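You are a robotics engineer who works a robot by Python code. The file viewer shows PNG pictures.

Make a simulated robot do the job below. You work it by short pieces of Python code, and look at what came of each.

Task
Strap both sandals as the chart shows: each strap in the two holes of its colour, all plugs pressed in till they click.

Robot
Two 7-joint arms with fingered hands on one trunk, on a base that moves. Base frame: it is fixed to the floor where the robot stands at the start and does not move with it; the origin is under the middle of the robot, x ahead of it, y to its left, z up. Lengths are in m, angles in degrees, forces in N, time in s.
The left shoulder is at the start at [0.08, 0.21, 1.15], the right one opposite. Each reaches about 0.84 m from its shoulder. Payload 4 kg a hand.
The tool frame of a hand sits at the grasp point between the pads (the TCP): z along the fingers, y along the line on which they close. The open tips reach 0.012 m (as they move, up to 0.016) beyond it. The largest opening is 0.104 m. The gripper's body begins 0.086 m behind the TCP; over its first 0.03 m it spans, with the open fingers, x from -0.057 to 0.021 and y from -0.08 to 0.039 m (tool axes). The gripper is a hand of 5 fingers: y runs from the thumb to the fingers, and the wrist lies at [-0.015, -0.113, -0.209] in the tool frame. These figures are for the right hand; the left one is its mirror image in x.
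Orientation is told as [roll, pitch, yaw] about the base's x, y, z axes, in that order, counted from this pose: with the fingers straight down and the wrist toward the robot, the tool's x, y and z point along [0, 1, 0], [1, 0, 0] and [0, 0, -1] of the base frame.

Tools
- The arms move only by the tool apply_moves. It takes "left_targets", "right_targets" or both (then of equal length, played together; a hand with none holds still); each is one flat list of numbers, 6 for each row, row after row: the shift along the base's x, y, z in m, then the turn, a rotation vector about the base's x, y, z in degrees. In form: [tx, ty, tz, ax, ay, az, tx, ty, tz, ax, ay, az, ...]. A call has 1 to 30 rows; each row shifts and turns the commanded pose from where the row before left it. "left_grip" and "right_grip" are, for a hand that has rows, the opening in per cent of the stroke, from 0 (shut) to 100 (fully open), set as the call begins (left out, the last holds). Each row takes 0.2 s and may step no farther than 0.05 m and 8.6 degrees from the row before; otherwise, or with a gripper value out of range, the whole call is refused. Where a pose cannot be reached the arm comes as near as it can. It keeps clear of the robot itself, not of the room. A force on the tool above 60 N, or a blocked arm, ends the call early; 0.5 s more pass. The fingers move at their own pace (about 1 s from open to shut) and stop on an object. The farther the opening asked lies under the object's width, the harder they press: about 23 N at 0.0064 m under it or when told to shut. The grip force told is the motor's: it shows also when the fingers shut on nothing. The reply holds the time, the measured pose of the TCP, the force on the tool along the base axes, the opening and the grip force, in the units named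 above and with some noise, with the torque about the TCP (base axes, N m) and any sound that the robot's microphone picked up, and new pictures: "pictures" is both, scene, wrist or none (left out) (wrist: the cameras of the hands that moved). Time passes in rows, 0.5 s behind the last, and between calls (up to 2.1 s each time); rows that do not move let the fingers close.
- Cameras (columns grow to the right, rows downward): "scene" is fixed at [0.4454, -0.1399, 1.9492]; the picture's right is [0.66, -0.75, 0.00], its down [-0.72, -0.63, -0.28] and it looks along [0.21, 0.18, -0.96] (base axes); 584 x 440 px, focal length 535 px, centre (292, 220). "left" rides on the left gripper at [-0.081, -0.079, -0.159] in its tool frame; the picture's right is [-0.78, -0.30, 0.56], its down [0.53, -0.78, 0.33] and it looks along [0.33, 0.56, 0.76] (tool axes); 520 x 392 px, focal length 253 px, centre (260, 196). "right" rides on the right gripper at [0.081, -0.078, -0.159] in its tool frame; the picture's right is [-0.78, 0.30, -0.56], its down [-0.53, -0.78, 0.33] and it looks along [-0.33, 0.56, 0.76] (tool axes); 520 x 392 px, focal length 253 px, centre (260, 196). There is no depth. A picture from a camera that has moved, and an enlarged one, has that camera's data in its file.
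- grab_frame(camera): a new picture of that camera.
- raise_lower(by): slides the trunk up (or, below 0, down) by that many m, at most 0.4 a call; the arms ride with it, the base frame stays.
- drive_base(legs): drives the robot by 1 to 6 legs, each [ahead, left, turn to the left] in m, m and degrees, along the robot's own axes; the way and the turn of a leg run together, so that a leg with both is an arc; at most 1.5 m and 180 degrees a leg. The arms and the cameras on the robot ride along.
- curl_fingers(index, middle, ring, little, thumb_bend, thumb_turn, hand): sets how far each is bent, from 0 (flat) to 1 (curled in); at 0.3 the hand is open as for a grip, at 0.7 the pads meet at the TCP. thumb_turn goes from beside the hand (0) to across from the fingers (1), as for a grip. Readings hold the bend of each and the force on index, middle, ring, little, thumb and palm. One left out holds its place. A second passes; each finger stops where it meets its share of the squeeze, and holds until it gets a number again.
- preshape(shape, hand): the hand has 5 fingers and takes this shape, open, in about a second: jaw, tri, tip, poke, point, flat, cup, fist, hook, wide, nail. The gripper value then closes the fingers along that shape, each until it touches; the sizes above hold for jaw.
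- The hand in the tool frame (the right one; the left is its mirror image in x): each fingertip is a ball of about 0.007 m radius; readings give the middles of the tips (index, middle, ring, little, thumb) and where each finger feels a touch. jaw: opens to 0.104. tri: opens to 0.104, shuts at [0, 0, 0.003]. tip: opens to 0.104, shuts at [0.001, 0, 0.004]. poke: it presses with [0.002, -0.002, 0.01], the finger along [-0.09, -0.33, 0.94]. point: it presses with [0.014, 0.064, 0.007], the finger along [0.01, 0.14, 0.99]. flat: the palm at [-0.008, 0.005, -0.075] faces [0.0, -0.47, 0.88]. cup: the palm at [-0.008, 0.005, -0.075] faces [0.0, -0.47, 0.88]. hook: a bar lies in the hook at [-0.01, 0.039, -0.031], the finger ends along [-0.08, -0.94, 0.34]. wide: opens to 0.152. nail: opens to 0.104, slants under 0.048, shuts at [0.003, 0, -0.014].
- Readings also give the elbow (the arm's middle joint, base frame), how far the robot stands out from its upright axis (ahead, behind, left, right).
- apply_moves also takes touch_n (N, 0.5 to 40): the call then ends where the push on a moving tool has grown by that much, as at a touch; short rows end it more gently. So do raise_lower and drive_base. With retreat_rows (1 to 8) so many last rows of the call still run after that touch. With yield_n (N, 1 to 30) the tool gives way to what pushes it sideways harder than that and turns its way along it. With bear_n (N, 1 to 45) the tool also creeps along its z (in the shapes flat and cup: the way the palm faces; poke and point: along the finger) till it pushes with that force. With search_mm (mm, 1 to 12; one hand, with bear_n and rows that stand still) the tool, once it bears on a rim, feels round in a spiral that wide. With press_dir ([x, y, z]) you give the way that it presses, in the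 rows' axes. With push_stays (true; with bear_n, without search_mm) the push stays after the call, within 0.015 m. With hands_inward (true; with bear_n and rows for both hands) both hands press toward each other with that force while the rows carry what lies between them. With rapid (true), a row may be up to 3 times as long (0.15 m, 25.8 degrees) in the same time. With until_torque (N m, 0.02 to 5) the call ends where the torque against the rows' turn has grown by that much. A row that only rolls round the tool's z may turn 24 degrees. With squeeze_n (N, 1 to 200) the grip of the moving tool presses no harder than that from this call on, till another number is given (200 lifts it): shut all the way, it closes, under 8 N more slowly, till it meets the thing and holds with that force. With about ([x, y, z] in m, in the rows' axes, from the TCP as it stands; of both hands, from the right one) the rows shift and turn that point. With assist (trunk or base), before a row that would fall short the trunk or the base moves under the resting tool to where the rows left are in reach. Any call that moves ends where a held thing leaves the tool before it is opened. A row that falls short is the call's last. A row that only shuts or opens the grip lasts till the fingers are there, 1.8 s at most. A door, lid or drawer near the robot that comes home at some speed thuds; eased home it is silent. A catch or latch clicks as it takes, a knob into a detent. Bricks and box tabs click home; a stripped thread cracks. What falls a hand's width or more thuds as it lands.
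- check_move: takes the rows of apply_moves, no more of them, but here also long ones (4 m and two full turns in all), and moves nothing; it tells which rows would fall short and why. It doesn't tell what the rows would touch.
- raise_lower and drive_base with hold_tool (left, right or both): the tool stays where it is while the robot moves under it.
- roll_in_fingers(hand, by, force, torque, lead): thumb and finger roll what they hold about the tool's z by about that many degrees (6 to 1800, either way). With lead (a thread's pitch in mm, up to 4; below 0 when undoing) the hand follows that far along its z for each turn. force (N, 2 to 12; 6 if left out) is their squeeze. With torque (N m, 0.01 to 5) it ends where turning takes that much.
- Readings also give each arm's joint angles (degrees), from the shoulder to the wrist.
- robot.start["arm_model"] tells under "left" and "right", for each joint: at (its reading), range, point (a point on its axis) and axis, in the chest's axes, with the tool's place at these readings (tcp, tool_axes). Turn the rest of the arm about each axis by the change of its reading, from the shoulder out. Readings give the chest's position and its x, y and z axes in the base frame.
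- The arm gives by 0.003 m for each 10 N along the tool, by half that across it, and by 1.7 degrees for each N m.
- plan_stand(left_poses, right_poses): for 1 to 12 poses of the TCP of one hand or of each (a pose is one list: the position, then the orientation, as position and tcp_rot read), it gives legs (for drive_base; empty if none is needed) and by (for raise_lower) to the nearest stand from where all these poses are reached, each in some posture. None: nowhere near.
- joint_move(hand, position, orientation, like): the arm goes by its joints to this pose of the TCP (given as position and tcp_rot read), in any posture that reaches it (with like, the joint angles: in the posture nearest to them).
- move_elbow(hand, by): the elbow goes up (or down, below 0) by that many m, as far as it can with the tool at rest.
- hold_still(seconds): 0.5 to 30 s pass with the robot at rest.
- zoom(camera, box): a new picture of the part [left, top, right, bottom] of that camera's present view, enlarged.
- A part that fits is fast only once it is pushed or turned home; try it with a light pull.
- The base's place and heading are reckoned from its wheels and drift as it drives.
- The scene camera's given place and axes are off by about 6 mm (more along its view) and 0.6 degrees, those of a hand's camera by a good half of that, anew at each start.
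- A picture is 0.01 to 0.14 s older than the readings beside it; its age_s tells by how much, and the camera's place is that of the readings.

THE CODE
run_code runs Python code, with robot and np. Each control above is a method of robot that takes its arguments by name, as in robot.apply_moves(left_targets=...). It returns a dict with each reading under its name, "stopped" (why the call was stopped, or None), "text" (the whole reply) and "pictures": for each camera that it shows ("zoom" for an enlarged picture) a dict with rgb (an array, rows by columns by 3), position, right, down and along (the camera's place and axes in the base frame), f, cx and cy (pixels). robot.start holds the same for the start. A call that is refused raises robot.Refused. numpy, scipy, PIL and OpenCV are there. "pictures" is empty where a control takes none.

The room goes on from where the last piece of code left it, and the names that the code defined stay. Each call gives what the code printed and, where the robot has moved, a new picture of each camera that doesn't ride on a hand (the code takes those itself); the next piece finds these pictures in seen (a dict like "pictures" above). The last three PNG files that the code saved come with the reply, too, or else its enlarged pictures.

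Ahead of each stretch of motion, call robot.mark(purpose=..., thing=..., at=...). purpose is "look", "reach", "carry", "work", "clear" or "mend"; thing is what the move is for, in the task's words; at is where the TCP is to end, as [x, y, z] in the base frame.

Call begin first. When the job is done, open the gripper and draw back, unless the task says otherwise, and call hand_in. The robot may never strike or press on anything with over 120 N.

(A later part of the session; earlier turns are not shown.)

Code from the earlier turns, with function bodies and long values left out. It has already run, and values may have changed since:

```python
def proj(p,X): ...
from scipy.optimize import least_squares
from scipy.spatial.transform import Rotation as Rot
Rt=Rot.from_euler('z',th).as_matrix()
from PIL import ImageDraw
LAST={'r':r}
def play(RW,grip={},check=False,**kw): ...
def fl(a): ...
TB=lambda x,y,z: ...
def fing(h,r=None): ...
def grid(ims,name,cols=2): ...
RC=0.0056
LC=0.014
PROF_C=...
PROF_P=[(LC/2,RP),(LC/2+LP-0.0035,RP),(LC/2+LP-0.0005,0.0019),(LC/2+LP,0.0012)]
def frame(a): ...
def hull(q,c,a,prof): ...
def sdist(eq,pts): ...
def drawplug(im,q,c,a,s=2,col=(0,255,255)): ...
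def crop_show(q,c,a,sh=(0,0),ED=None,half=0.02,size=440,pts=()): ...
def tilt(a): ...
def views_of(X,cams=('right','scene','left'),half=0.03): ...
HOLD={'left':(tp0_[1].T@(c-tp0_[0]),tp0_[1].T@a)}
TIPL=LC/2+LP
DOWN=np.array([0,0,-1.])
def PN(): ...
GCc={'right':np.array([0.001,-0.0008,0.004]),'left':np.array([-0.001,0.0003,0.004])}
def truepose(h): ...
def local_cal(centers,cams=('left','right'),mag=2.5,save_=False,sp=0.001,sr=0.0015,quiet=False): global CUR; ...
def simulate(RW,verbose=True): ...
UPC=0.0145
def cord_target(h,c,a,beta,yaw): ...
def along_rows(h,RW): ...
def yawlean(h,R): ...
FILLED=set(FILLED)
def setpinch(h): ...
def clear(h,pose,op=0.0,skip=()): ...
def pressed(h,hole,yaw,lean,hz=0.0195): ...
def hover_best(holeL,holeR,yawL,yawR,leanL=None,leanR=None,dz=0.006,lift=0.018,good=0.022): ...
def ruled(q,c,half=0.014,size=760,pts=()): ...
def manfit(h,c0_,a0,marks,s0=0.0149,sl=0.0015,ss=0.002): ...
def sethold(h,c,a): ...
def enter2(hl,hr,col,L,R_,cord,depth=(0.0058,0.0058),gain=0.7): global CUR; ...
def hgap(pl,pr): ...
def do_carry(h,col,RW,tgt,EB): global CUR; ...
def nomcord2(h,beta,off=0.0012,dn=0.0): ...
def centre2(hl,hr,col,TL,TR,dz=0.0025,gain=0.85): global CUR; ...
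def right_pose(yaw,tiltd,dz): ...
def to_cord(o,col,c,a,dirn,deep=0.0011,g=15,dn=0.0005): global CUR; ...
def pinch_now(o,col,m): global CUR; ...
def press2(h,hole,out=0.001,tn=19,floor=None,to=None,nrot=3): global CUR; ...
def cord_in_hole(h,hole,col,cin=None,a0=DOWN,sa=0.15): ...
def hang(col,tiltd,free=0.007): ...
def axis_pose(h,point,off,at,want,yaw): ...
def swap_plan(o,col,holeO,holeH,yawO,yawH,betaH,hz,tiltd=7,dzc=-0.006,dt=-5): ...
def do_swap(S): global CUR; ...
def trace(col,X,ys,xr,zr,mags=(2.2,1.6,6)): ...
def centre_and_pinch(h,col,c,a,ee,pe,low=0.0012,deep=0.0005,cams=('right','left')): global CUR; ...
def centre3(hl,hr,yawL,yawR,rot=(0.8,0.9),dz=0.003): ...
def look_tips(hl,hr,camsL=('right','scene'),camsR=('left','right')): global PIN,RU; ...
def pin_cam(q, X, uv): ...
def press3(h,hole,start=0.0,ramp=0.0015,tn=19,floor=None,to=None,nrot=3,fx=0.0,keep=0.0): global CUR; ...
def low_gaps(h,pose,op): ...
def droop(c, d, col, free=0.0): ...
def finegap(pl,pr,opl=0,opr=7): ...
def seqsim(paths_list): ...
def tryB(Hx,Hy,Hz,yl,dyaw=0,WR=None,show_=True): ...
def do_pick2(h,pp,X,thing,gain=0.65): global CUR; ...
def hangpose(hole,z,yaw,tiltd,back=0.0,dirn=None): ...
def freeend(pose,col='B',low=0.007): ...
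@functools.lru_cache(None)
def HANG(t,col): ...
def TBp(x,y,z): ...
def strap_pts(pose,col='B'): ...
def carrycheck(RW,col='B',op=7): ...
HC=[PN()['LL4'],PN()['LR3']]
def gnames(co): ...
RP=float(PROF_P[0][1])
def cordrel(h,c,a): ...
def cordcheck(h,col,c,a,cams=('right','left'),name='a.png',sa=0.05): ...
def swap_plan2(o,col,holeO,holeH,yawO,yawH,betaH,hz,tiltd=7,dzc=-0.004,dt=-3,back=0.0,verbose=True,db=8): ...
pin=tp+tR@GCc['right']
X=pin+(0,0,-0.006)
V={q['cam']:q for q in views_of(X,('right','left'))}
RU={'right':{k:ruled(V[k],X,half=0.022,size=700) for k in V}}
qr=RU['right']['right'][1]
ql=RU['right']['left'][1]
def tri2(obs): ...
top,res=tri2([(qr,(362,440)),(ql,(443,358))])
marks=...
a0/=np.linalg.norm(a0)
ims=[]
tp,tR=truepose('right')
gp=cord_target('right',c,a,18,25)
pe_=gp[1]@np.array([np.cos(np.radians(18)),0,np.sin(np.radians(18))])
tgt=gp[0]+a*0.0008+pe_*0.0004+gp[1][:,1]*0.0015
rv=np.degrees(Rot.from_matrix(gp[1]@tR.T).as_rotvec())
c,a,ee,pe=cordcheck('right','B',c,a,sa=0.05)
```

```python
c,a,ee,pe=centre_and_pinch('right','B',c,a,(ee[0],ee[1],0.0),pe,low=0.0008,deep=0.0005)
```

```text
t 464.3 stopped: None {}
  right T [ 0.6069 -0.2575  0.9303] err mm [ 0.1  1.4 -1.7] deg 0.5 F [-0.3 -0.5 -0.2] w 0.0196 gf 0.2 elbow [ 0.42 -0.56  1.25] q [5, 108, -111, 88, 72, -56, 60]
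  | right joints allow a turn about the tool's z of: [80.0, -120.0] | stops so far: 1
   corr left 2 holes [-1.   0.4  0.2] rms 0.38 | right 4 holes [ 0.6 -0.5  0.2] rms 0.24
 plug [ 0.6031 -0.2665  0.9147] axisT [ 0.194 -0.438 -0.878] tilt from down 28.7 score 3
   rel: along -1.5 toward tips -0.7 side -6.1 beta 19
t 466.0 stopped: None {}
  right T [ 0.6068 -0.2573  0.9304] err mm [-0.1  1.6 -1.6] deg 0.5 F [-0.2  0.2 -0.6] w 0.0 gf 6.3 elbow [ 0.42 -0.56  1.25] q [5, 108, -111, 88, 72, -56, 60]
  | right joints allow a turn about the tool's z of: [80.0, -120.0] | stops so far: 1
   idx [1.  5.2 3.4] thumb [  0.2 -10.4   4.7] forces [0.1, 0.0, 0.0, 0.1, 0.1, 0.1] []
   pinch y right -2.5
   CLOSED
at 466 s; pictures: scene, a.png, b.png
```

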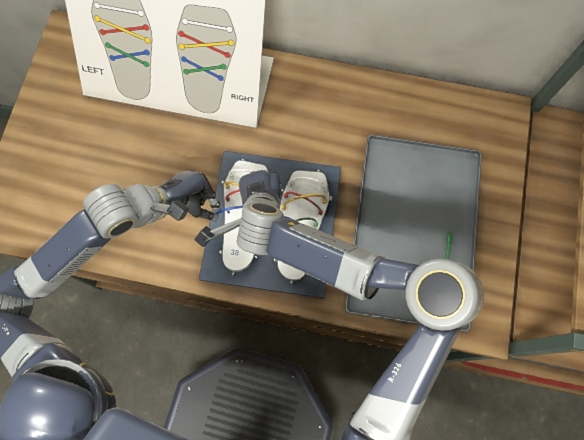

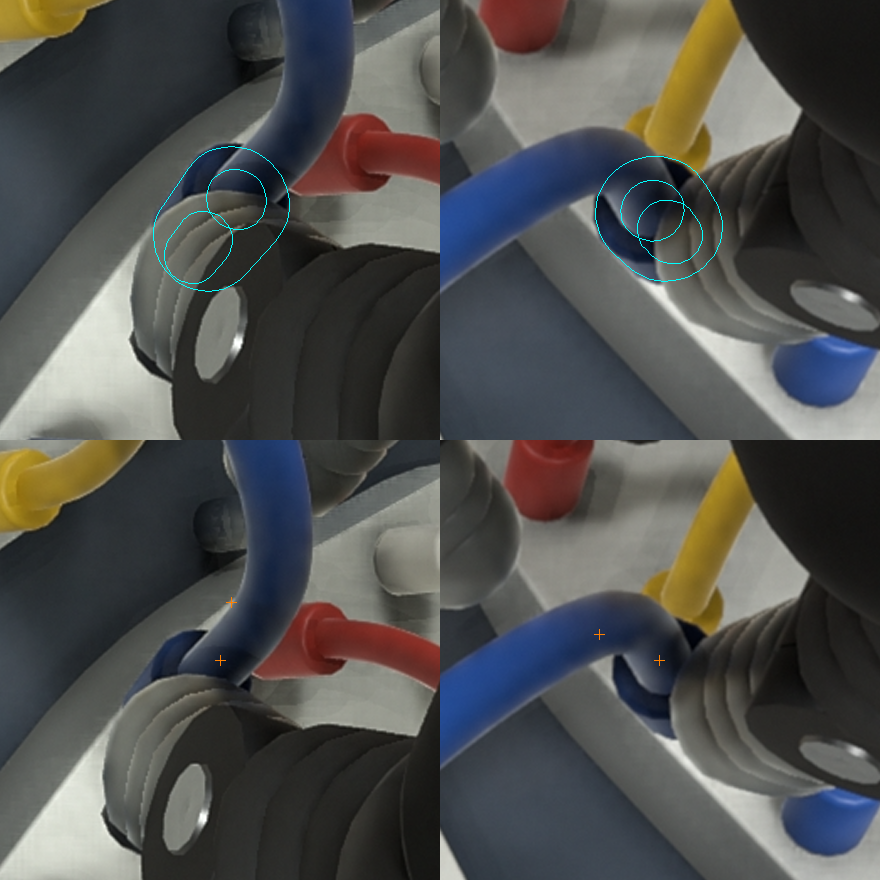

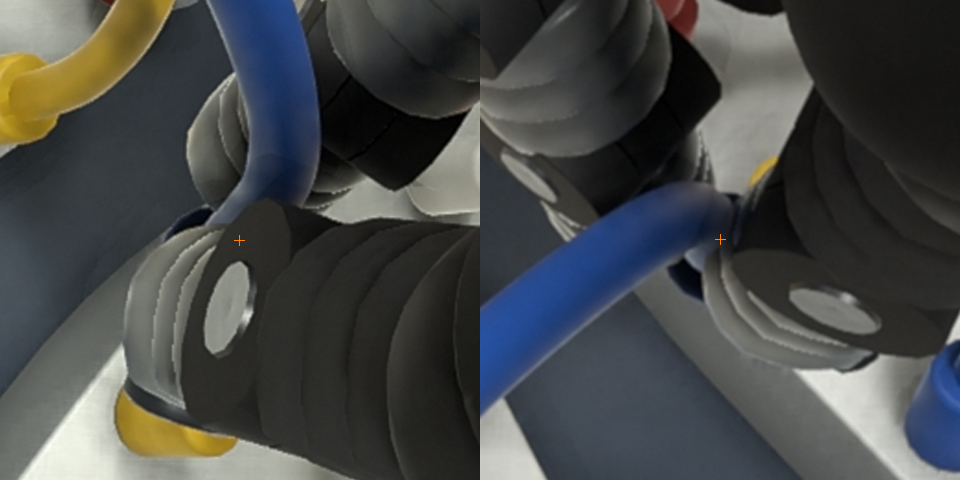

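```python
nomcord2('right',17,0.0008,-0.001); setpinch('left'); nomcord2('left',38,0.002,-0.001)
local_cal(HC,quiet=True)
tp,tR=truepose('left'); cN=tp+tR@HOLD['left'][0]; aN=tR@HOLD['left'][1]
V={q['cam']:q for q in views_of(cN,('right','scene'))}; RU={'left':{k:ruled(V[k],cN,half=0.02,size=700) for k in V}}
ims=[]
for k in V:
    im,q2=RU['left'][k]; im=im.copy(); drawplug(im,q2,cN,aN,1); ims.append(im)
grid(ims,'a.png',2)
RW,g,ok=hover_best('LL4','LR3',-10,-2,None,None,dz=0.008,lift=0.016)
```

```text
pinch y left -1.5
   timing (0.35, 0.65, 0.3, 0) gap 0.020 L [-10.  38.   0.] R [-2. 17.  0.]
   left plug tips [[0.568, -0.172, 0.924], [0.568, -0.172, 0.923], [0.572, -0.177, 0.906], [0.577, -0.185, 0.877], [0.578, -0.185, 0.86]] arch gap (np.float64(26.0), 'LR', 'index')
   right plug tips [[0.608, -0.269, 0.897], [0.607, -0.264, 0.889], [0.606, -0.258, 0.882], [0.605, -0.252, 0.877], [0.605, -0.251, 0.86]] arch gap (np.float64(4.2), 'LY', 'index')
  sim left 9 rows q [72, 46, -82, 109, 63, -59, 35] err 0.0000 margin 35 elbow [0.27 0.14 0.94] gaps: table 0.108 post 0.614 shelf 0.612
  sim right 9 rows q [14, 96, -110, 94, 55, -50, 100] err 0.0000 margin 17 elbow [ 0.42 -0.6   1.19] gaps: table 0.171 post 0.144 shelf 0.178
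  arm-arm gap min 0.020 at row 3, end 0.037
at 466 s; pictures: scene, a.png
```

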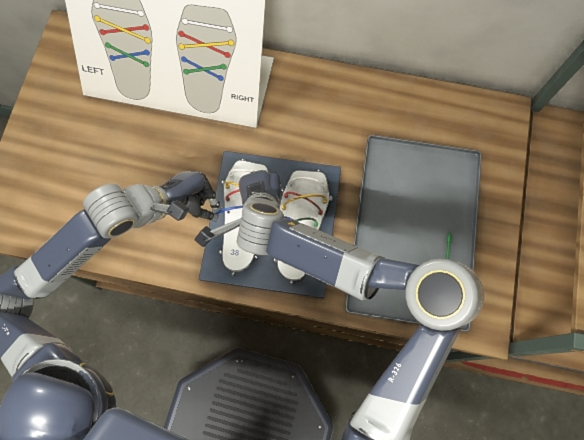

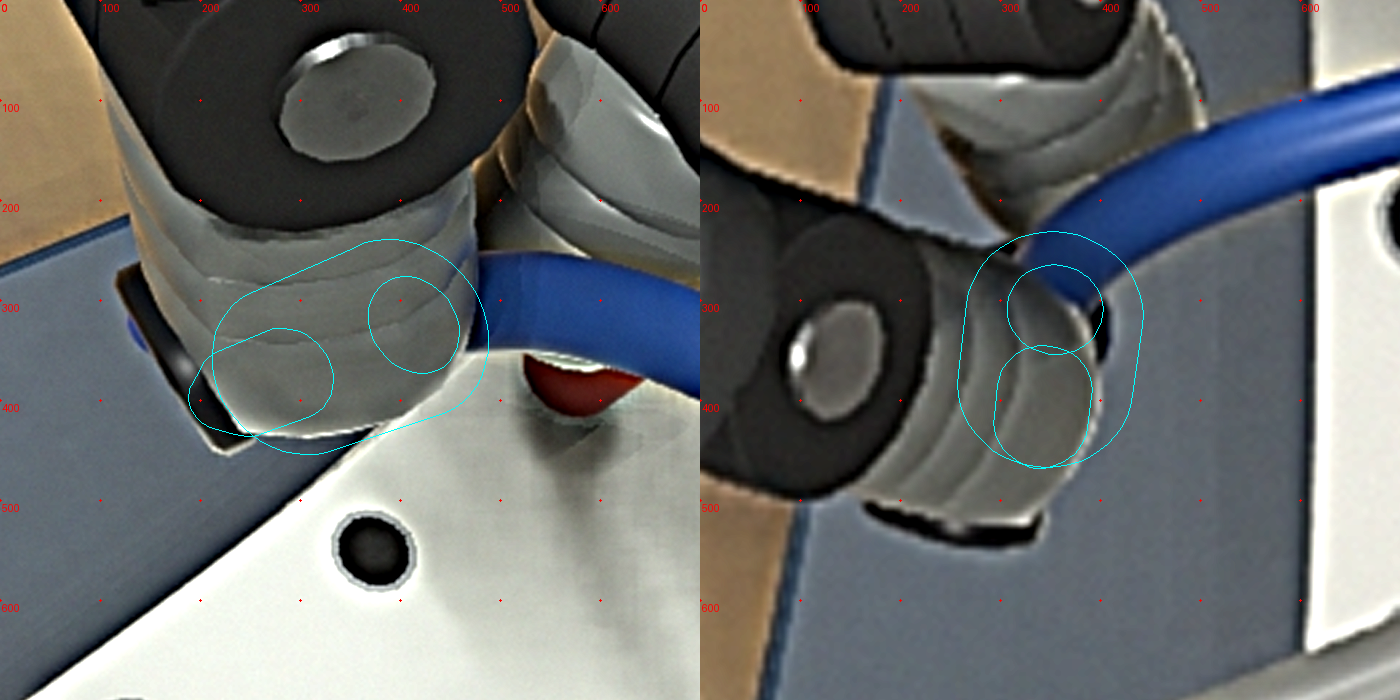

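```python
marks=[(RU['left']['right'][1],dict(pin=[(126,322),(130,340),(143,351)])),(RU['left']['scene'][1],dict(collar=[(409,320),(408,345),(400,302)]))]
c,a=manfit('left',cN,aN,marks,s0=0.0138,sl=0.0015,ss=0.0015)
tp,tR=truepose('left'); print((tR.T@(c-tp)*1000).round(1),(tR.T@a).round(2))
ims=[]
for k in V:
    im,q2=RU['left'][k]; im=im.copy(); drawplug(im,q2,c,a,1); ims.append(im)
ims+=[crop_show(q,c,a,size=700,pts=[tp+tR@GCc['left']]) for q in views_of(c,('left',))]
grid(ims,'a.png',3)
```

```text
left [ 0.5686 -0.1714  0.9398] axisT [-0.075  0.327 -0.942] tilt from down 19.6 beta 48 res [-0.1  0.2 -0.2  0.5  0.2 -0.6  0.1  0.1  1.3  0.3] tip sd mm [0.7 0.4 1.5]
[ 8.  -2.9 14.7] [ 0.74 -0.03  0.67]
at 466 s; pictures: none, as the robot has not moved
```

```python
sethold('left',c,a)
print(clear('left',pressed('left','LL4',-8,45)))
RW,g,ok=hover_best('LL4','LR3',-8,-2,45,None,dz=0.008,lift=0.016)
if g>0.015 and ok:
    robot.mark(purpose='carry',thing='blue strap',at=fl(along_rows('left',RW)[-1][0]))
    play(RW); CUR={}; fing('left'); fing('right')
    HC=[PN()['LL3'],PN()['LR4']]; local_cal(HC)
    out=look_tips('LL4','LR3',camsL=('right','scene'),camsR=('left','right'))
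```

```text
([(np.float64(19.7), 'LR', 'index'), (np.float64(40.0), 'LY', 'index')], 'low 0.865 thumb at [ 0.569 -0.183  0.872]')
   timing (0.35, 0.65, 0.3, 0) gap 0.021 L [-10.  45.  -3.] R [-2. 17.  0.]
   left plug tips [[0.567, -0.166, 0.924], [0.567, -0.166, 0.924], [0.57, -0.172, 0.911], [0.577, -0.183, 0.881], [0.578, -0.185, 0.86]] arch gap (np.float64(26.2), 'LR', 'index')
   right plug tips [[0.608, -0.269, 0.897], [0.607, -0.264, 0.889], [0.606, -0.258, 0.882], [0.605, -0.252, 0.877], [0.605, -0.251, 0.86]] arch gap (np.float64(4.2), 'LY', 'index')
  sim left 9 rows q [77, 40, -84, 108, 66, -56, 30] err 0.0000 margin 30 elbow [0.24 0.13 0.92] gaps: table 0.100 post 0.613 shelf 0.610
  sim right 9 rows q [14, 96, -110, 94, 55, -50, 100] err 0.0000 margin 17 elbow [ 0.42 -0.6   1.19] gaps: table 0.171 post 0.144 shelf 0.178
  arm-arm gap min 0.021 at row 2, end 0.037
t 468.3 stopped: None {}
  left T [ 0.5809 -0.1835  0.8936] err mm [ 0.4 -2.   0.9] deg 0.3 F [-0.2  0.4 -0.2] w 0.0 gf 6.7 elbow [0.24 0.13 0.92] q [78, 40, -84, 108, 66, -56, 29]
  right T [ 0.6083 -0.2551  0.894 ] err mm [ 0.7 -1.2  0.3] deg 0.2 F [-0.4  0.4 -0.1] w 0.0 gf 5.6 elbow [ 0.42 -0.6   1.19] q [14, 97, -109, 94, 55, -50, 100]
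  | left joints allow a turn about the tool's z of: [180.0, -150.0] | right joints allow a turn about the tool's z of: [140.0, -40.0] | stops so far: 1
   idx [-1.7  6.1  4. ] thumb [  0.5 -11.6   3.8] forces [0.1, 0.0, 0.1, 0.0, 0.0, 0.1] []
   idx [1.  5.2 3.4] thumb [  0.2 -10.4   4.7] forces [0.1, 0.0, 0.0, 0.1, 0.0, 0.0] []
   corr left 2 holes [-0.1 -0.1  0. ] rms 0.04 | right 3 holes [ 0.2 -1.6 -1.7] rms 1.01
   left predicted tip [ 0.6 -0.9  7.9] pinch [ 1.5 -0.7 38.1]
   right predicted tip [ 0.7  0.7 11.4] pinch [ 0.6 -0.1 41.2]
at 468 s; pictures: scene, a.png
```

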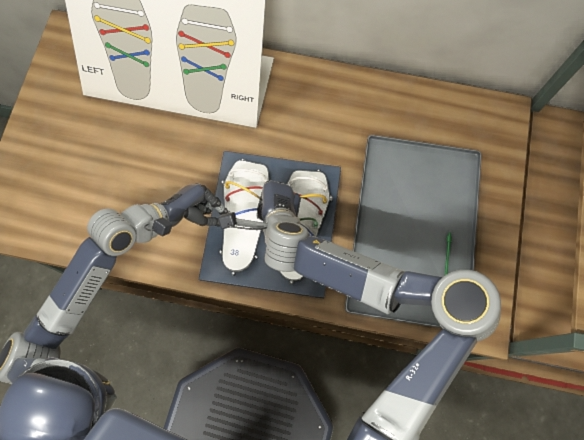

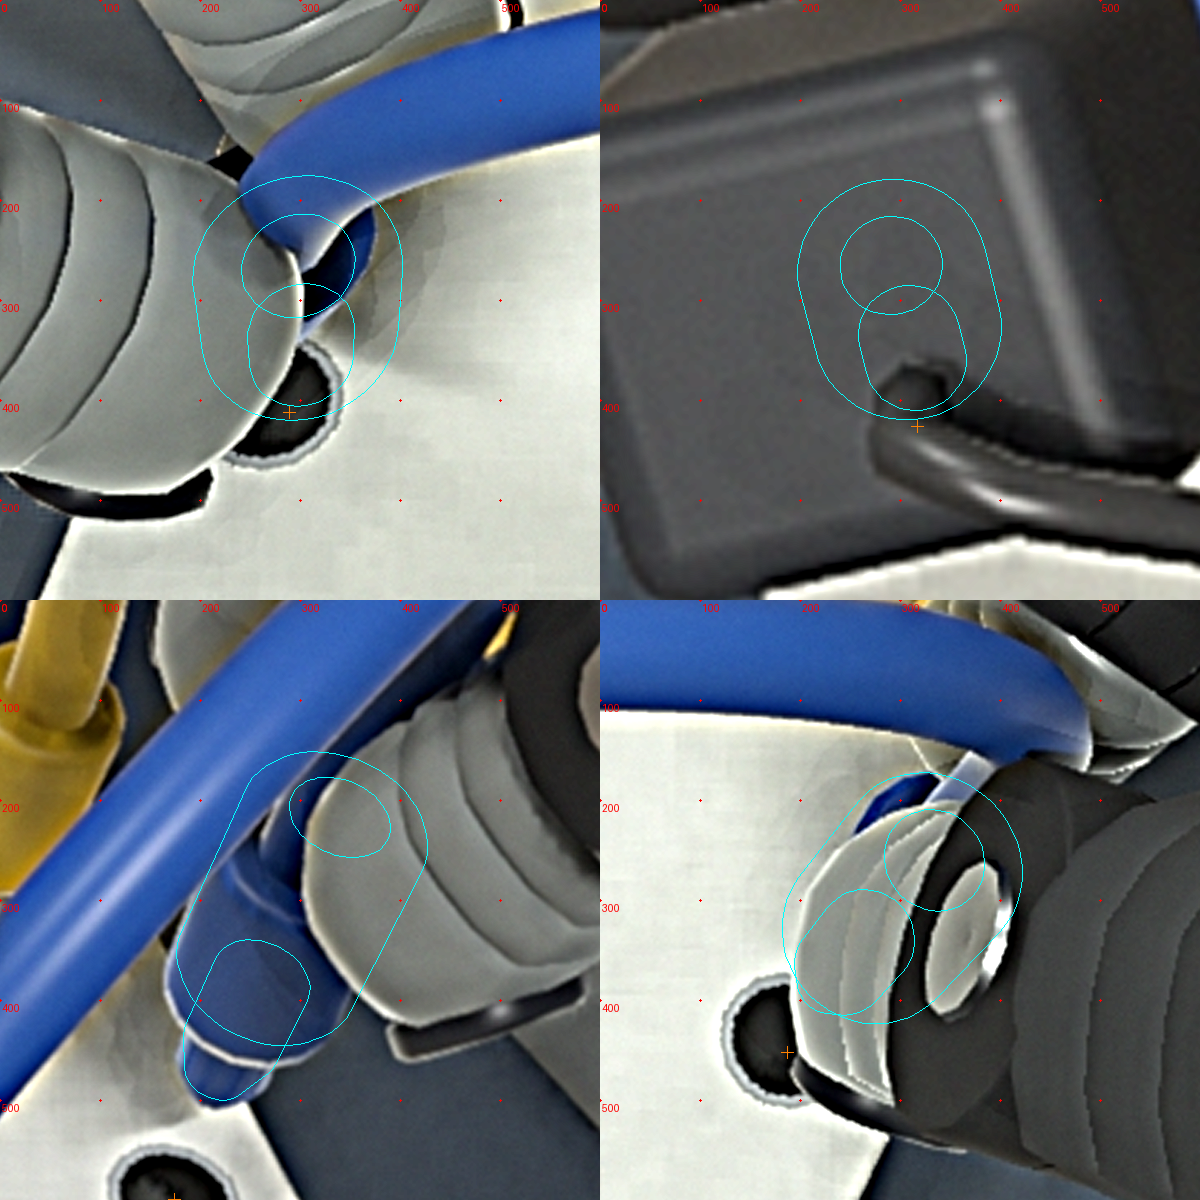

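```python
FILLED.update(('LL4','LR3')); local_cal(HC)
out=look_tips('LL4','LR3',camsL=('right','left'),camsR=('left','right'))
```

```text
   corr left 1 holes [-0.1 -0.1  0. ] rms 0.04 | right 1 holes [ 0.  -0.6  0.2] rms 0.24
   left predicted tip [ 0.6 -0.9  7.9] pinch [ 1.5 -0.7 38.1]
   right predicted tip [0.9 0.2 9.2] pinch [ 0.9 -0.7 39. ]
at 468 s; pictures: a.png
```

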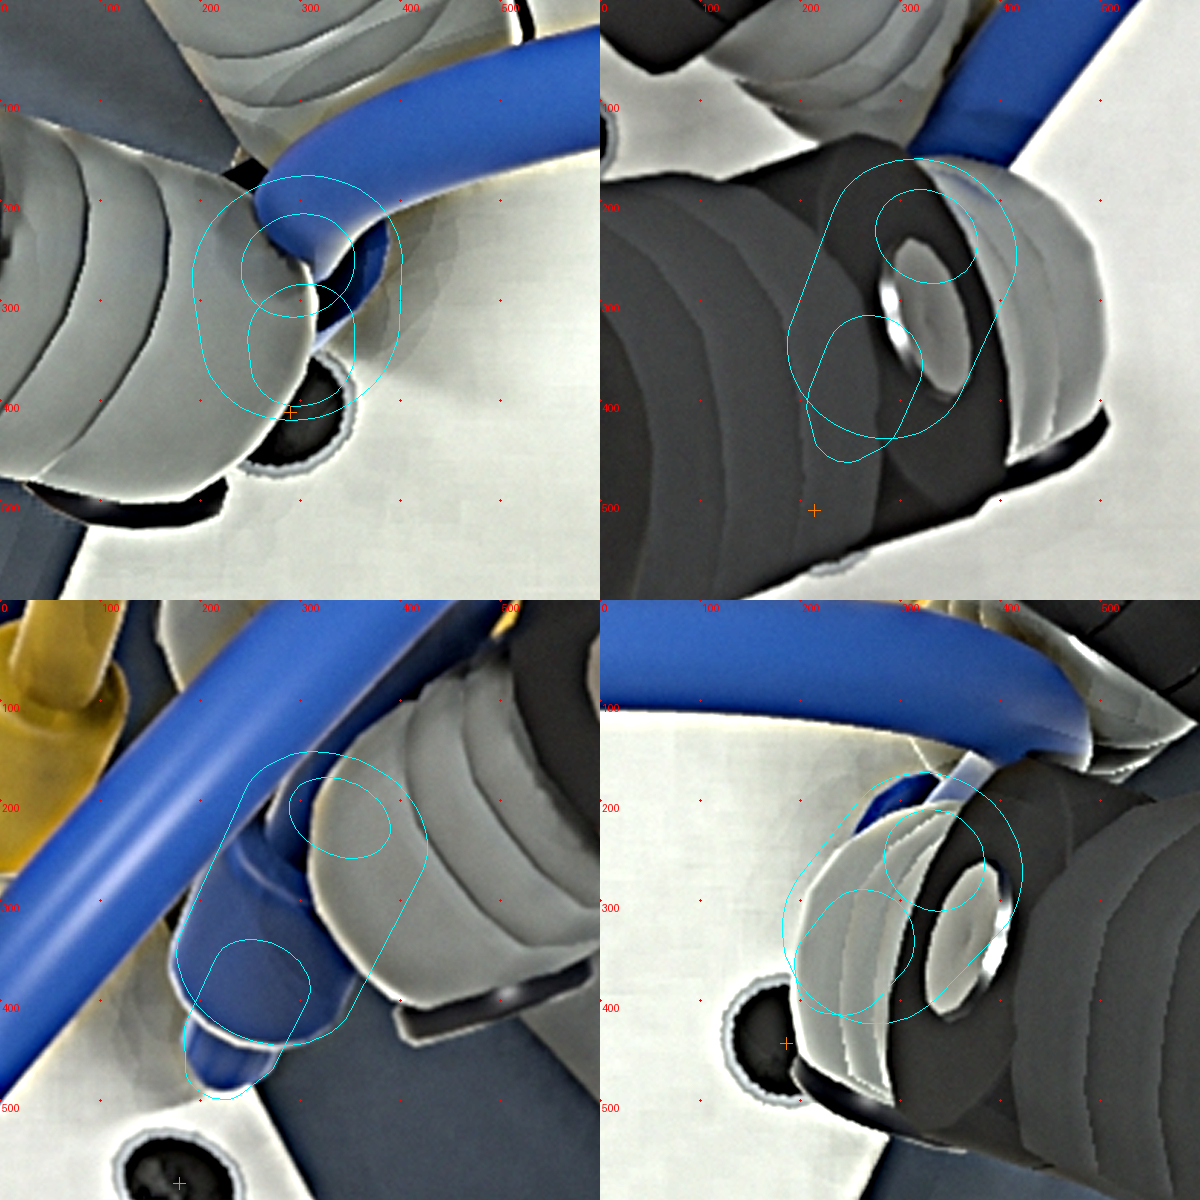

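```python
(cL,aL),(cR,aR)=out
RU2={}
ims=[]
for nm,cam,X in (('Lr','right',cL),('Rl','left',cR)):
    q=views_of(X,(cam,),half=0.014)[0]; RU2[nm]=ruled(q,X,half=0.013,size=700); ims.append(RU2[nm][0])
grid(ims,'a.png',2)
```

```text
at 468 s; pictures: a.png
```

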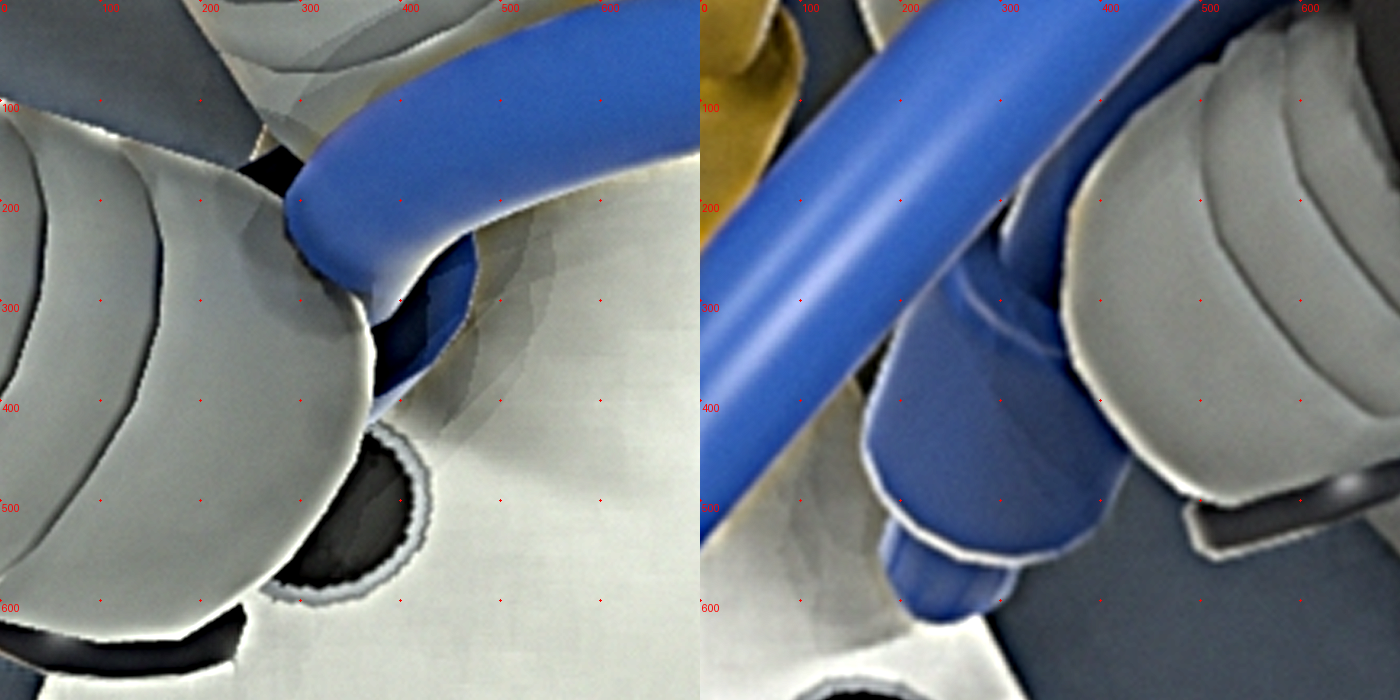

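```python
def manfit2(h,c0_,a0,marks,s0=0.0140,sl=0.0015,ss=0.0015,sy=0.06,off=0.001):
    tp,tR=truepose(h); s_=-1 if h=='right' else 1; u,v=frame(a0)
    def mk(x): a=a0+x[3]*u+x[4]*v; return c0_+x[:3],a/np.linalg.norm(a)
    def f(x):
        c,a=mk(x); r=[]
        for q,m in marks:
            k=((c-q['position'])@q['along'])/q['f']/0.0002
            if 'collar' in m: r+=list(sdist(hull(q,c,a,PROF_C)[1],np.array(m['collar'],float))*k)
            if 'pin' in m: r+=list(sdist(hull(q,c,a,PROF_P)[1],np.array(m['pin'],float))*k)
            if 'cord' in m: r+=list(sdist(hull(q,c,a,[(-LC/2,RP)])[1],np.array(m['cord'],float))*k)
            if 'rim' in m: r+=list(sdist(hull(q,c,a,[(-LC/2+0.0003,RC-0.0003)])[1],np.array(m['rim'],float))*k*0.5)
        at=tR.T@a; b=np.arctan2(abs(at[0]),at[2]); pin=tp+tR@(GCc[h]+off*np.array([-s_*np.cos(b),0,np.sin(b)]))
        e=pin-c; s=-(e@a); lat=e+s*a
        return np.r_[r,(s-s0)/ss,lat/sl,at[1]/sy]
    s=least_squares(f,np.zeros(5),x_scale=[1e-3]*3+[0.05]*2); c,a=mk(s.x); J=s.jac; C=np.linalg.inv(J.T@J)
    G_=np.array([((lambda y:y[0]+TIPL*y[1])(mk(s.x+d*1e-5))-(c+TIPL*a))/1e-5 for d in np.eye(5)]).T; G_=Rt.T@G_
    at=tR.T@a; print('  ',h,(Rt.T@c).round(4),tilt(a),'beta %.0f'%np.degrees(np.arctan2(abs(at[0]),at[2])),'at_y %.2f'%at[1],'res',s.fun.round(1),'tip sd mm',(np.sqrt(np.diag(G_@C@G_.T))*1000).round(1))
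    return c,a
mL=[(RU2['Lr'][1],dict(collar=[(474,235),(478,272),(470,315),(440,355),(410,385),(372,422)],rim=[(400,378),(378,392)]))]
cL2,aL2=manfit2('left',cL,aL,mL,off=0.002)
mR=[(RU2['Rl'][1],dict(collar=[(163,440),(175,385),(200,310),(180,495),(225,540),(270,560),(315,565),(360,555),(400,520),(430,465)],pin=[(180,550),(190,590),(215,618),(245,624),(290,608),(317,572)],rim=[(255,270),(280,320),(330,352)])),(RU['right']['right'][1],dict(collar=[(255,232),(275,195),(305,176),(335,173)]))]
cR2,aR2=manfit2('right',cR,aR,mR)
for h,c_,a_,k in (('left',cL2,aL2,'LL4'),('right',cR2,aR2,'LR3')): print(h,'tip-hole',(Rt.T@(c_+TIPL*a_-PN()[k])*1000).round(1))
ims=[]
for (im,q2),c_,a_ in ((RU2['Lr'],cL2,aL2),(RU2['Rl'],cR2,aR2),(RU['left']['left'],cL2,aL2),(RU['right']['right'],cR2,aR2)):
    im=im.copy(); drawplug(im,q2,c_,a_,1); ims.append(im.resize((600,600)))
grid(ims,'a.png',2)
```

```text
left [ 0.5794 -0.1845  0.8763] axisT [ 0.061  0.221 -0.973] tilt from down 13.2 beta 58 at_y -0.01 res [-0.2  0.   0.5 -0.3 -0.2  0.1 -0.1  0.2  0.   0.1  0.  -0.  -0.1] tip sd mm [1.3 0.7 1.4]
   right [ 0.608  -0.2523  0.8742] axisT [ 0.02  -0.081 -0.996] tilt from down 4.8 beta 22 at_y 0.02 res [-0.2  0.   0.6  0.1  0.2  0.3  0.4  0.5 -0.4  0.1  0.7 -0.1 -0.6 -0.7
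  0.9  0.1 -0.5  0.3  0.3 -1.2  0.2  0.6  0.1  2.2 -1.  -0.4 -0.   0.4] tip sd mm [0.2 0.3 0.4]
left tip-hole [2.9 4.2 8.1]
right tip-hole [ 3.1 -2.7  5.6]
at 468 s; pictures: a.png
```

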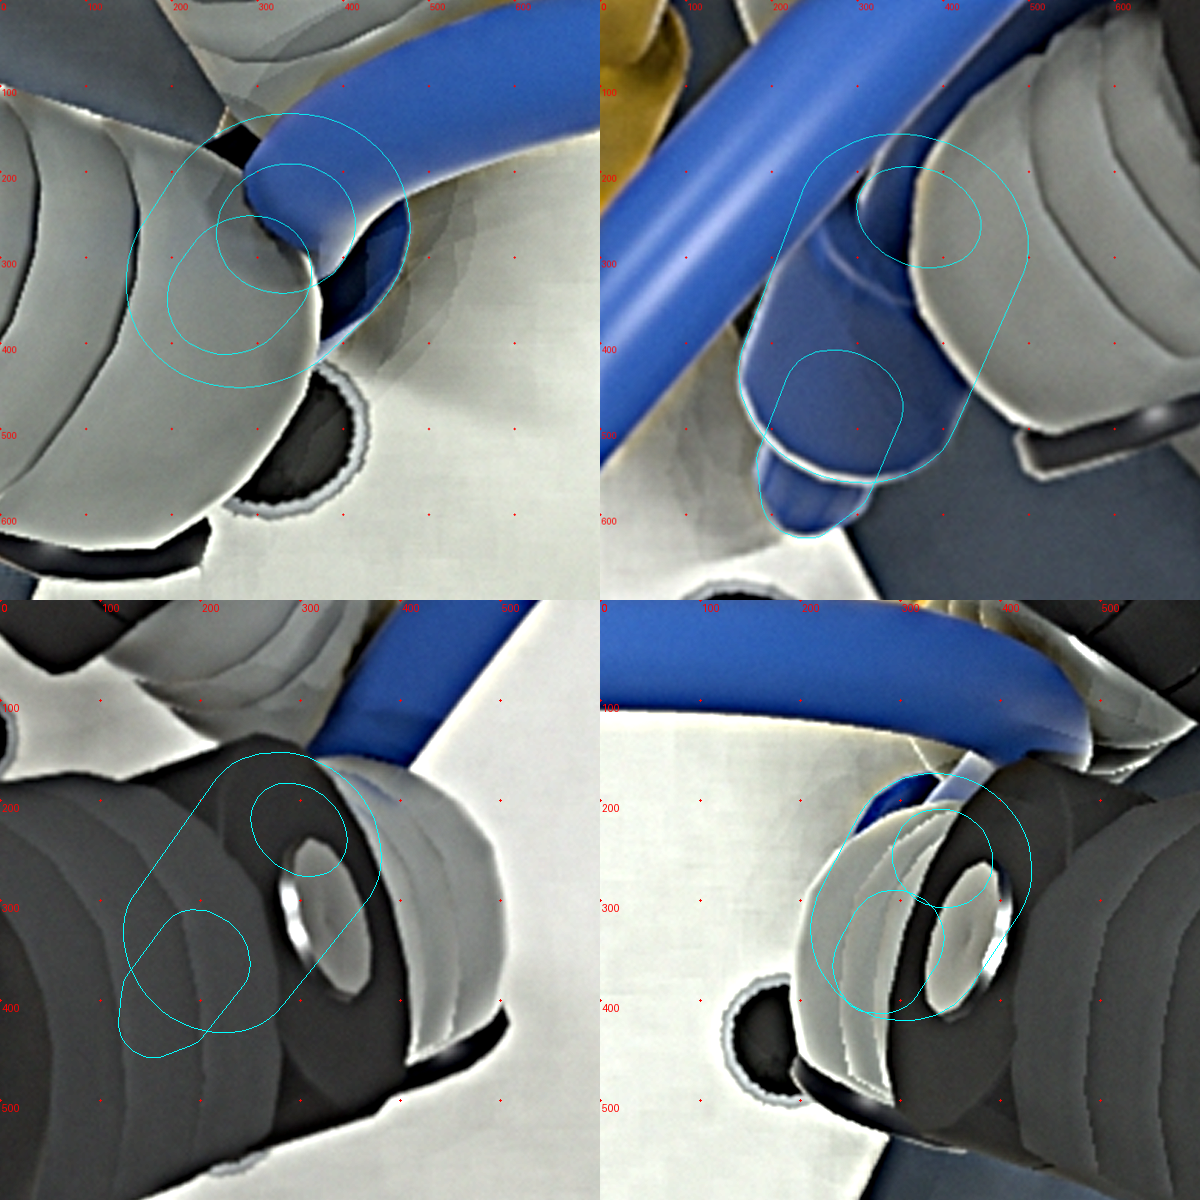

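```python
def drawballs(im,q2,h):
    tp,tR=truepose(h); f=np.array(LAST['r'][h+'_fingertips']); d=ImageDraw.Draw(im)
    for i in (0,4):
        X=tp+tR@f[i]; x,y=proj(q2,X); r_=0.007*q2['f']/((X-q2['position'])@q2['along']); d.ellipse([x-r_,y-r_,x+r_,y+r_],outline=(255,255,0))
ims=[]
for h,X in (('right',cR2),('left',cL2)):
    for q in views_of(X,('left','right')):
        im,q2=ruled(q,X,half=0.02,size=600); drawballs(im,q2,h); ims.append(im)
grid(ims,'a.png',2)
```

```text
at 468 s; pictures: a.png
```

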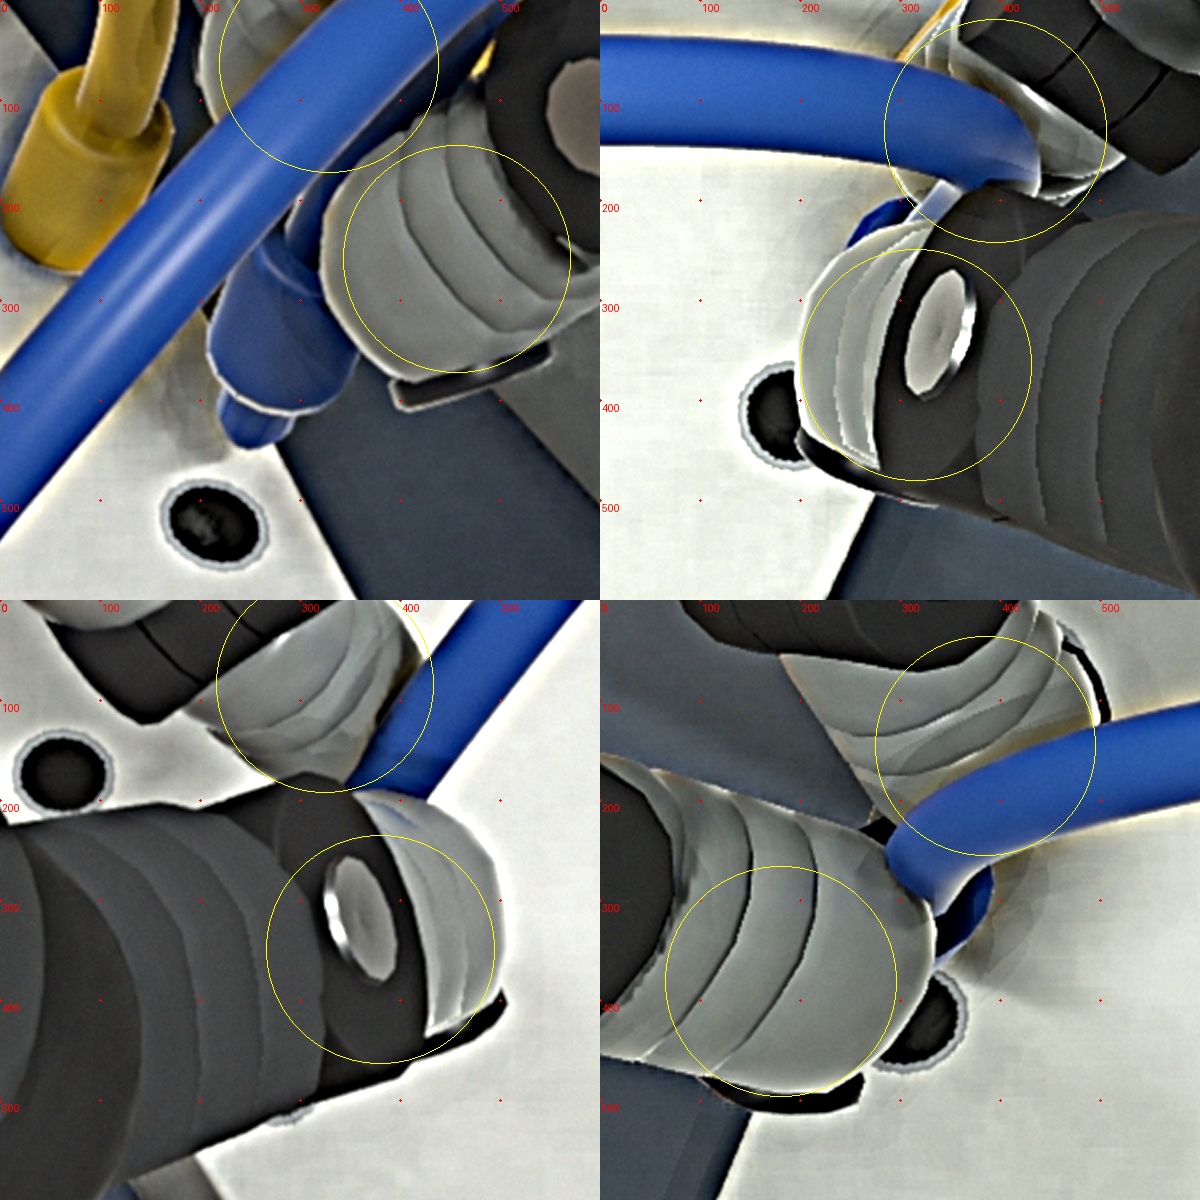

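```python
sethold('left',cL2,aL2); sethold('right',cR2,aR2)
RW=centre3('LL4','LR3',-8,-2,rot=(0.3,0.7),dz=0.003)
print(simulate(RW),clear('left',along_rows('left',RW)[-1]),clear('right',along_rows('right',RW)[-1]))
robot.mark(purpose='carry',thing='blue strap',at=fl(along_rows('left',RW)[-1][0]))
play(RW); CUR={}; local_cal(HC)
out=look_tips('LL4','LR3',camsL=('right','scene'),camsR=('left','right'))
```

```text
left [-2.3 -2.  -5.1] [-10.  49.  -2.]
   right [-2.6  0.6 -2.7] [-2. 20.  1.]
  sim left 2 rows q [79, 37, -85, 106, 70, -55, 26] err 0.0000 margin 28 elbow [0.23 0.12 0.91] gaps: table 0.091 post 0.610 shelf 0.608
  sim right 2 rows q [16, 95, -109, 94, 54, -48, 101] err 0.0000 margin 29 elbow [ 0.41 -0.61  1.19] gaps: table 0.166 post 0.131 shelf 0.165
  arm-arm gap min 0.035 at row 1, end 0.035
0.03468740620994648 ([(np.float64(24.6), 'LR', 'index'), (np.float64(39.7), 'LY', 'index')], 'low 0.878 thumb at [ 0.569 -0.185  0.885]') ([(np.float64(4.9), 'LY', 'index'), (np.float64(13.1), 'RY', 'little')], 'low 0.881 thumb at [ 0.596 -0.252  0.888]')
t 469.3 stopped: None {}
  left T [ 0.5784 -0.1841  0.8876] err mm [ 0.2 -0.5 -0. ] deg 0.3 F [-0.5  0.8  0.5] w 0.0 gf 6.1 elbow [0.23 0.12 0.91] q [81, 37, -85, 107, 70, -55, 25]
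  right T [ 0.6031 -0.2537  0.8904] err mm [-1.9 -0.5 -0.6] deg 0.3 F [ 0.  -0.1 -0.9] w 0.0 gf 6.2 elbow [ 0.41 -0.61  1.18] q [16, 95, -109, 95, 53, -48, 101]
  | left joints allow a turn about the tool's z of: [180.0, -150.0] | right joints allow a turn about the tool's z of: [140.0, -270.0] | stops so far: 1
   corr left 2 holes [ 0.1 -0.1  0.2] rms 0.10 | right 1 holes [-1.8 -0.2 -0.1] rms 0.68
   left predicted tip [-0.3  1.2  3.2] pinch [-1.2 -1.6 33.5]
   right predicted tip [-1.  -0.   2.2] pinch [-2.9  0.1 35.7]
at 469 s; pictures: scene, a.png
```

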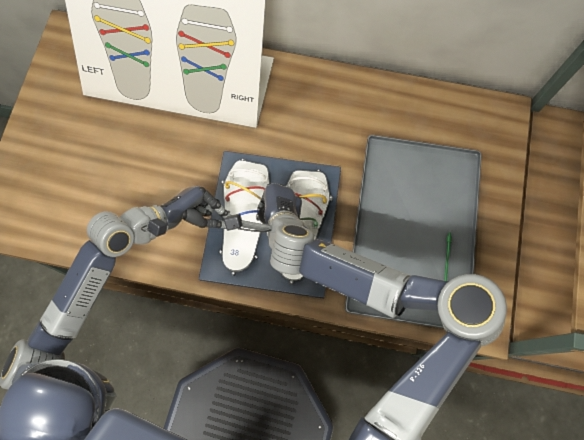

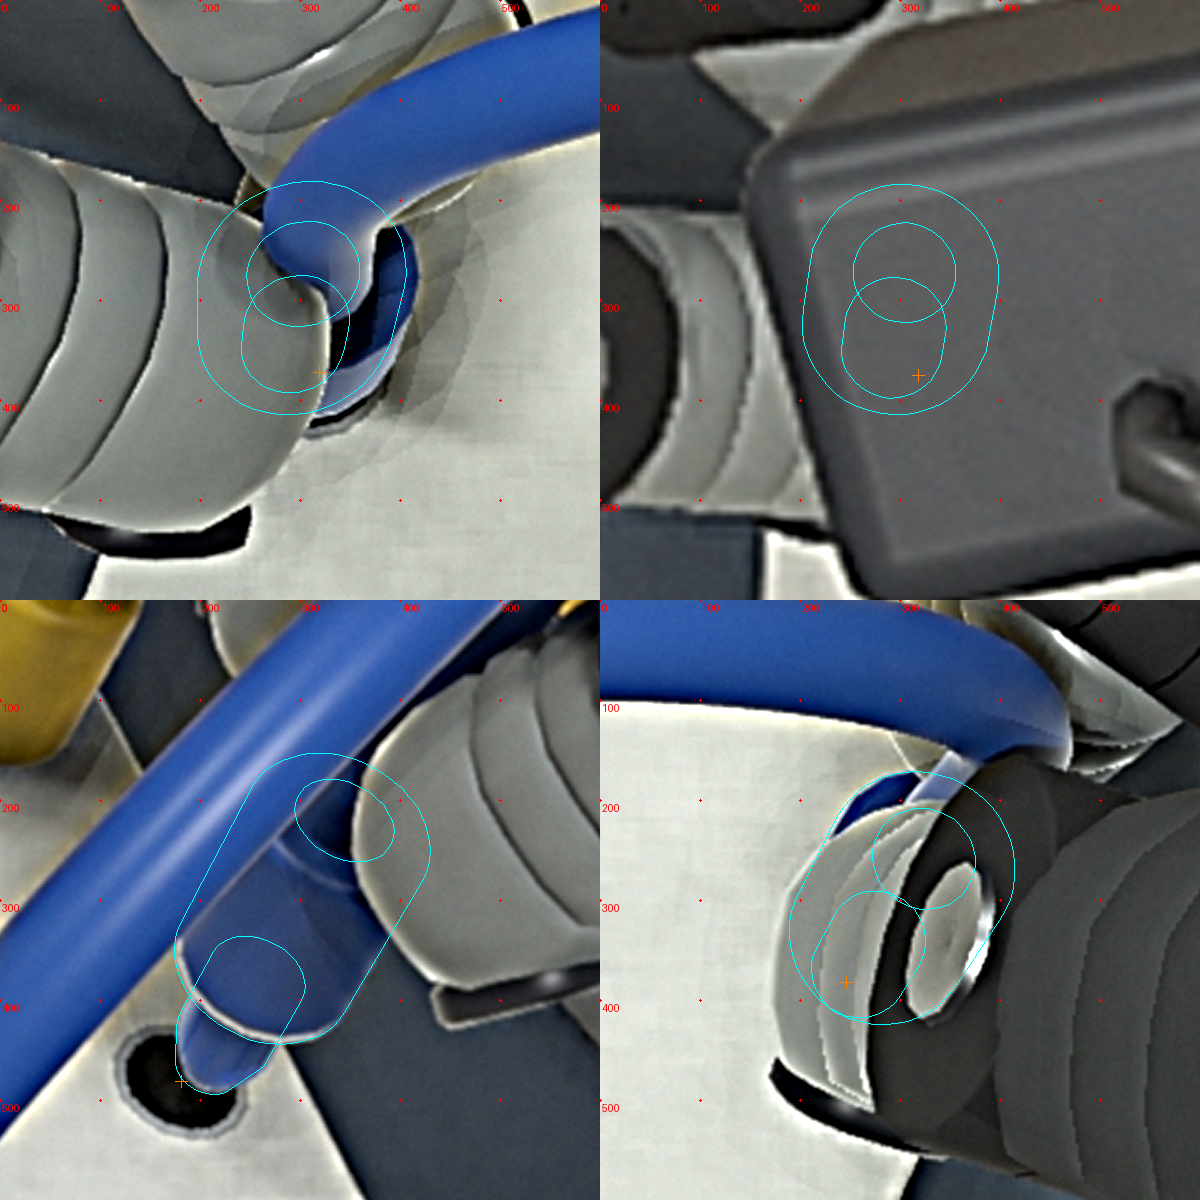

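```python
(cL,aL),(cR,aR)=out
dL=TB(-0.0003,0.0006,0.0032); dR=TB(-0.0010,0.0,0.0022)
enter2('LL4','LR3','B',(aL,dL),(aR,dR),'both',depth=(0.0052,0.0056))
```

```text
t 470.7 stopped: None {}
  left T [ 0.5789 -0.1812  0.8815] err mm [-0.5 -0.5  2.3] deg 0.5 F [-0.2 -0.6  3.7] w 0.0 gf 6.1 elbow [0.23 0.11 0.91] q [81, 36, -85, 106, 71, -55, 23]
  right T [ 0.6059 -0.2558  0.8838] err mm [ 0.  -2.   0.6] deg 0.3 F [ 0.2 -0.   2.9] w 0.0 gf 6.2 elbow [ 0.41 -0.61  1.18] q [16, 94, -109, 94, 52, -48, 101]
  | left joints allow a turn about the tool's z of: [180.0, -180.0] | right joints allow a turn about the tool's z of: [140.0, -270.0] | stops so far: 1
   corr left 1 holes [-0.2  0.4 -0. ] rms 0.18 | right 1 holes [-0.8 -1.2  0.3] rms 0.55
   idx [-1.7  6.1  4. ] thumb [  0.5 -11.6   3.8] forces [0.0, 0.0, 0.0, 0.0, 0.1, 0.1] []
   idx [1.  5.2 3.4] thumb [  0.2 -10.4   4.7] forces [0.0, 0.1, 0.0, 0.0, 0.1, 0.0] []
   left pinch-hole [-0.5  0.6 27.9] rigid tip [ 0.4  3.3 -2.3]
   right pinch-hole [-2.1 -1.1 29. ] rigid tip [-0.1 -1.3 -4.6]
at 471 s; pictures: scene, a.png
```

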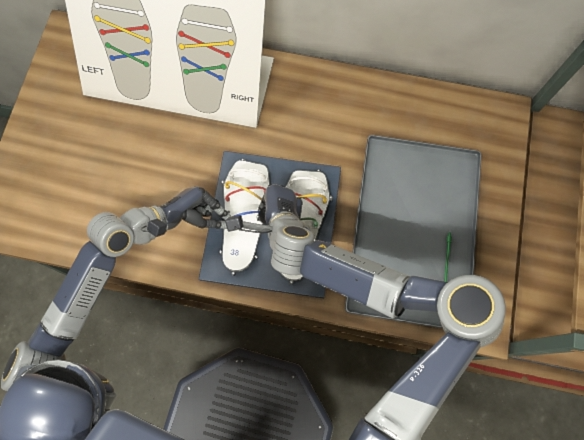

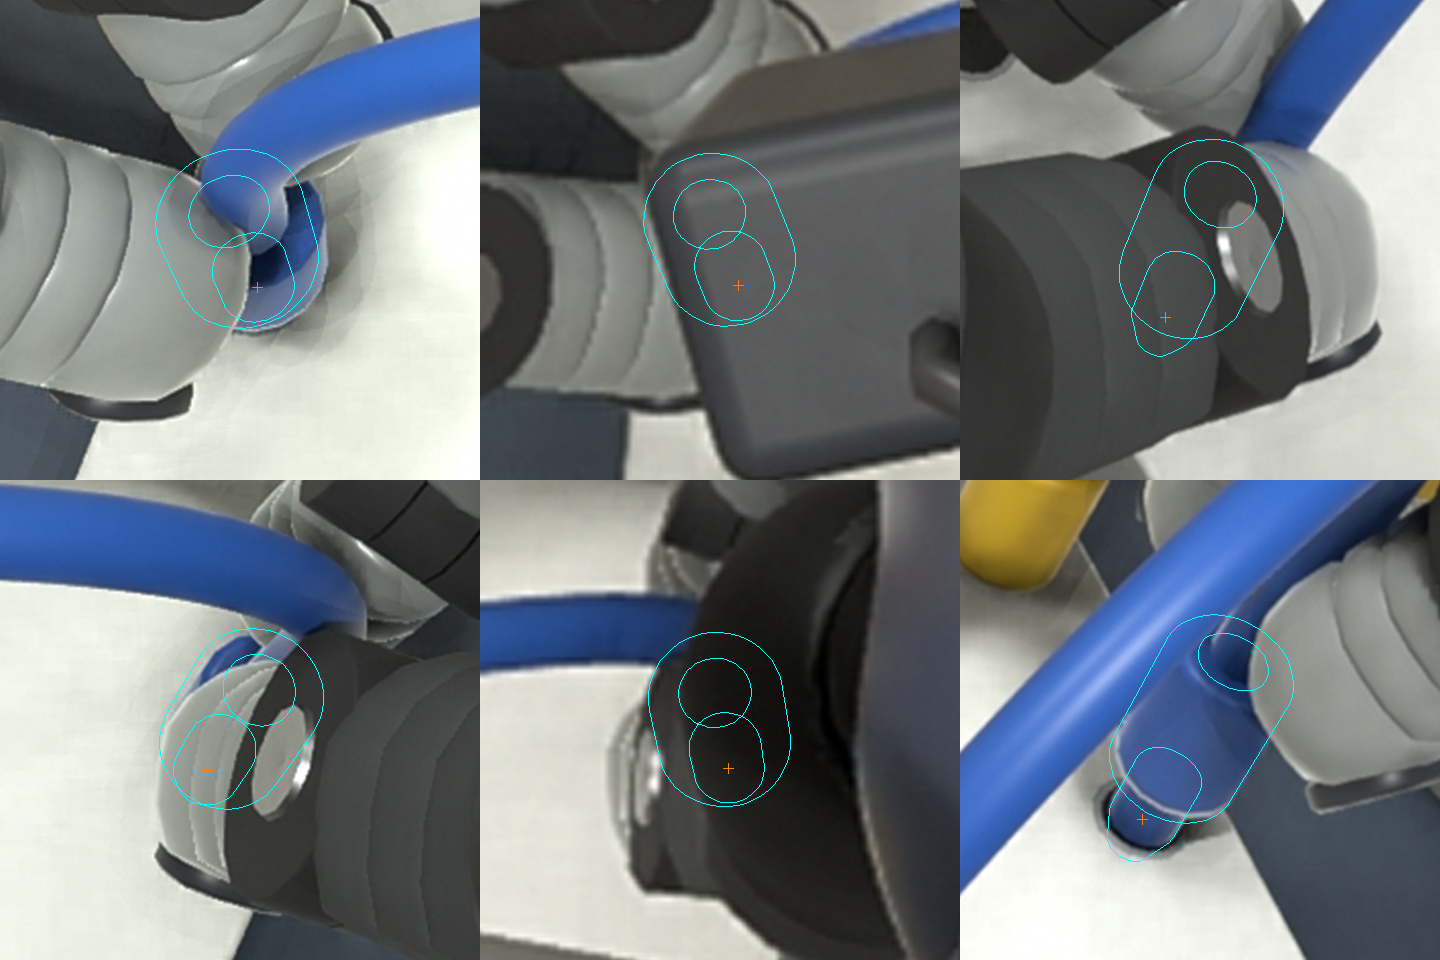

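```python
N=PN(); ims=[]
for cam in ('right','left'):
    for k in ('LL3','LR4'):
        V=views_of(N[k],(cam,),half=0.012)
        if V: ims.append(crop_show(V[0],N[k],None,pts=[N[k]],half=0.01,size=400))
grid(ims,'b.png',4)
q=views_of(N['LL4']+(0,0,0.013),('right',),half=0.014)[0]; im,q2=ruled(q,N['LL4']+(0,0,0.013),half=0.013,size=700); RU2['Lr']=(im,q2)
im=im.copy(); drawplug(im,q2,N['LL4']+(0,0,0.013),DOWN,1); drawballs(im,q2,'left'); im.save('a.png')
```

```text
at 471 s; pictures: b.png, a.png
```

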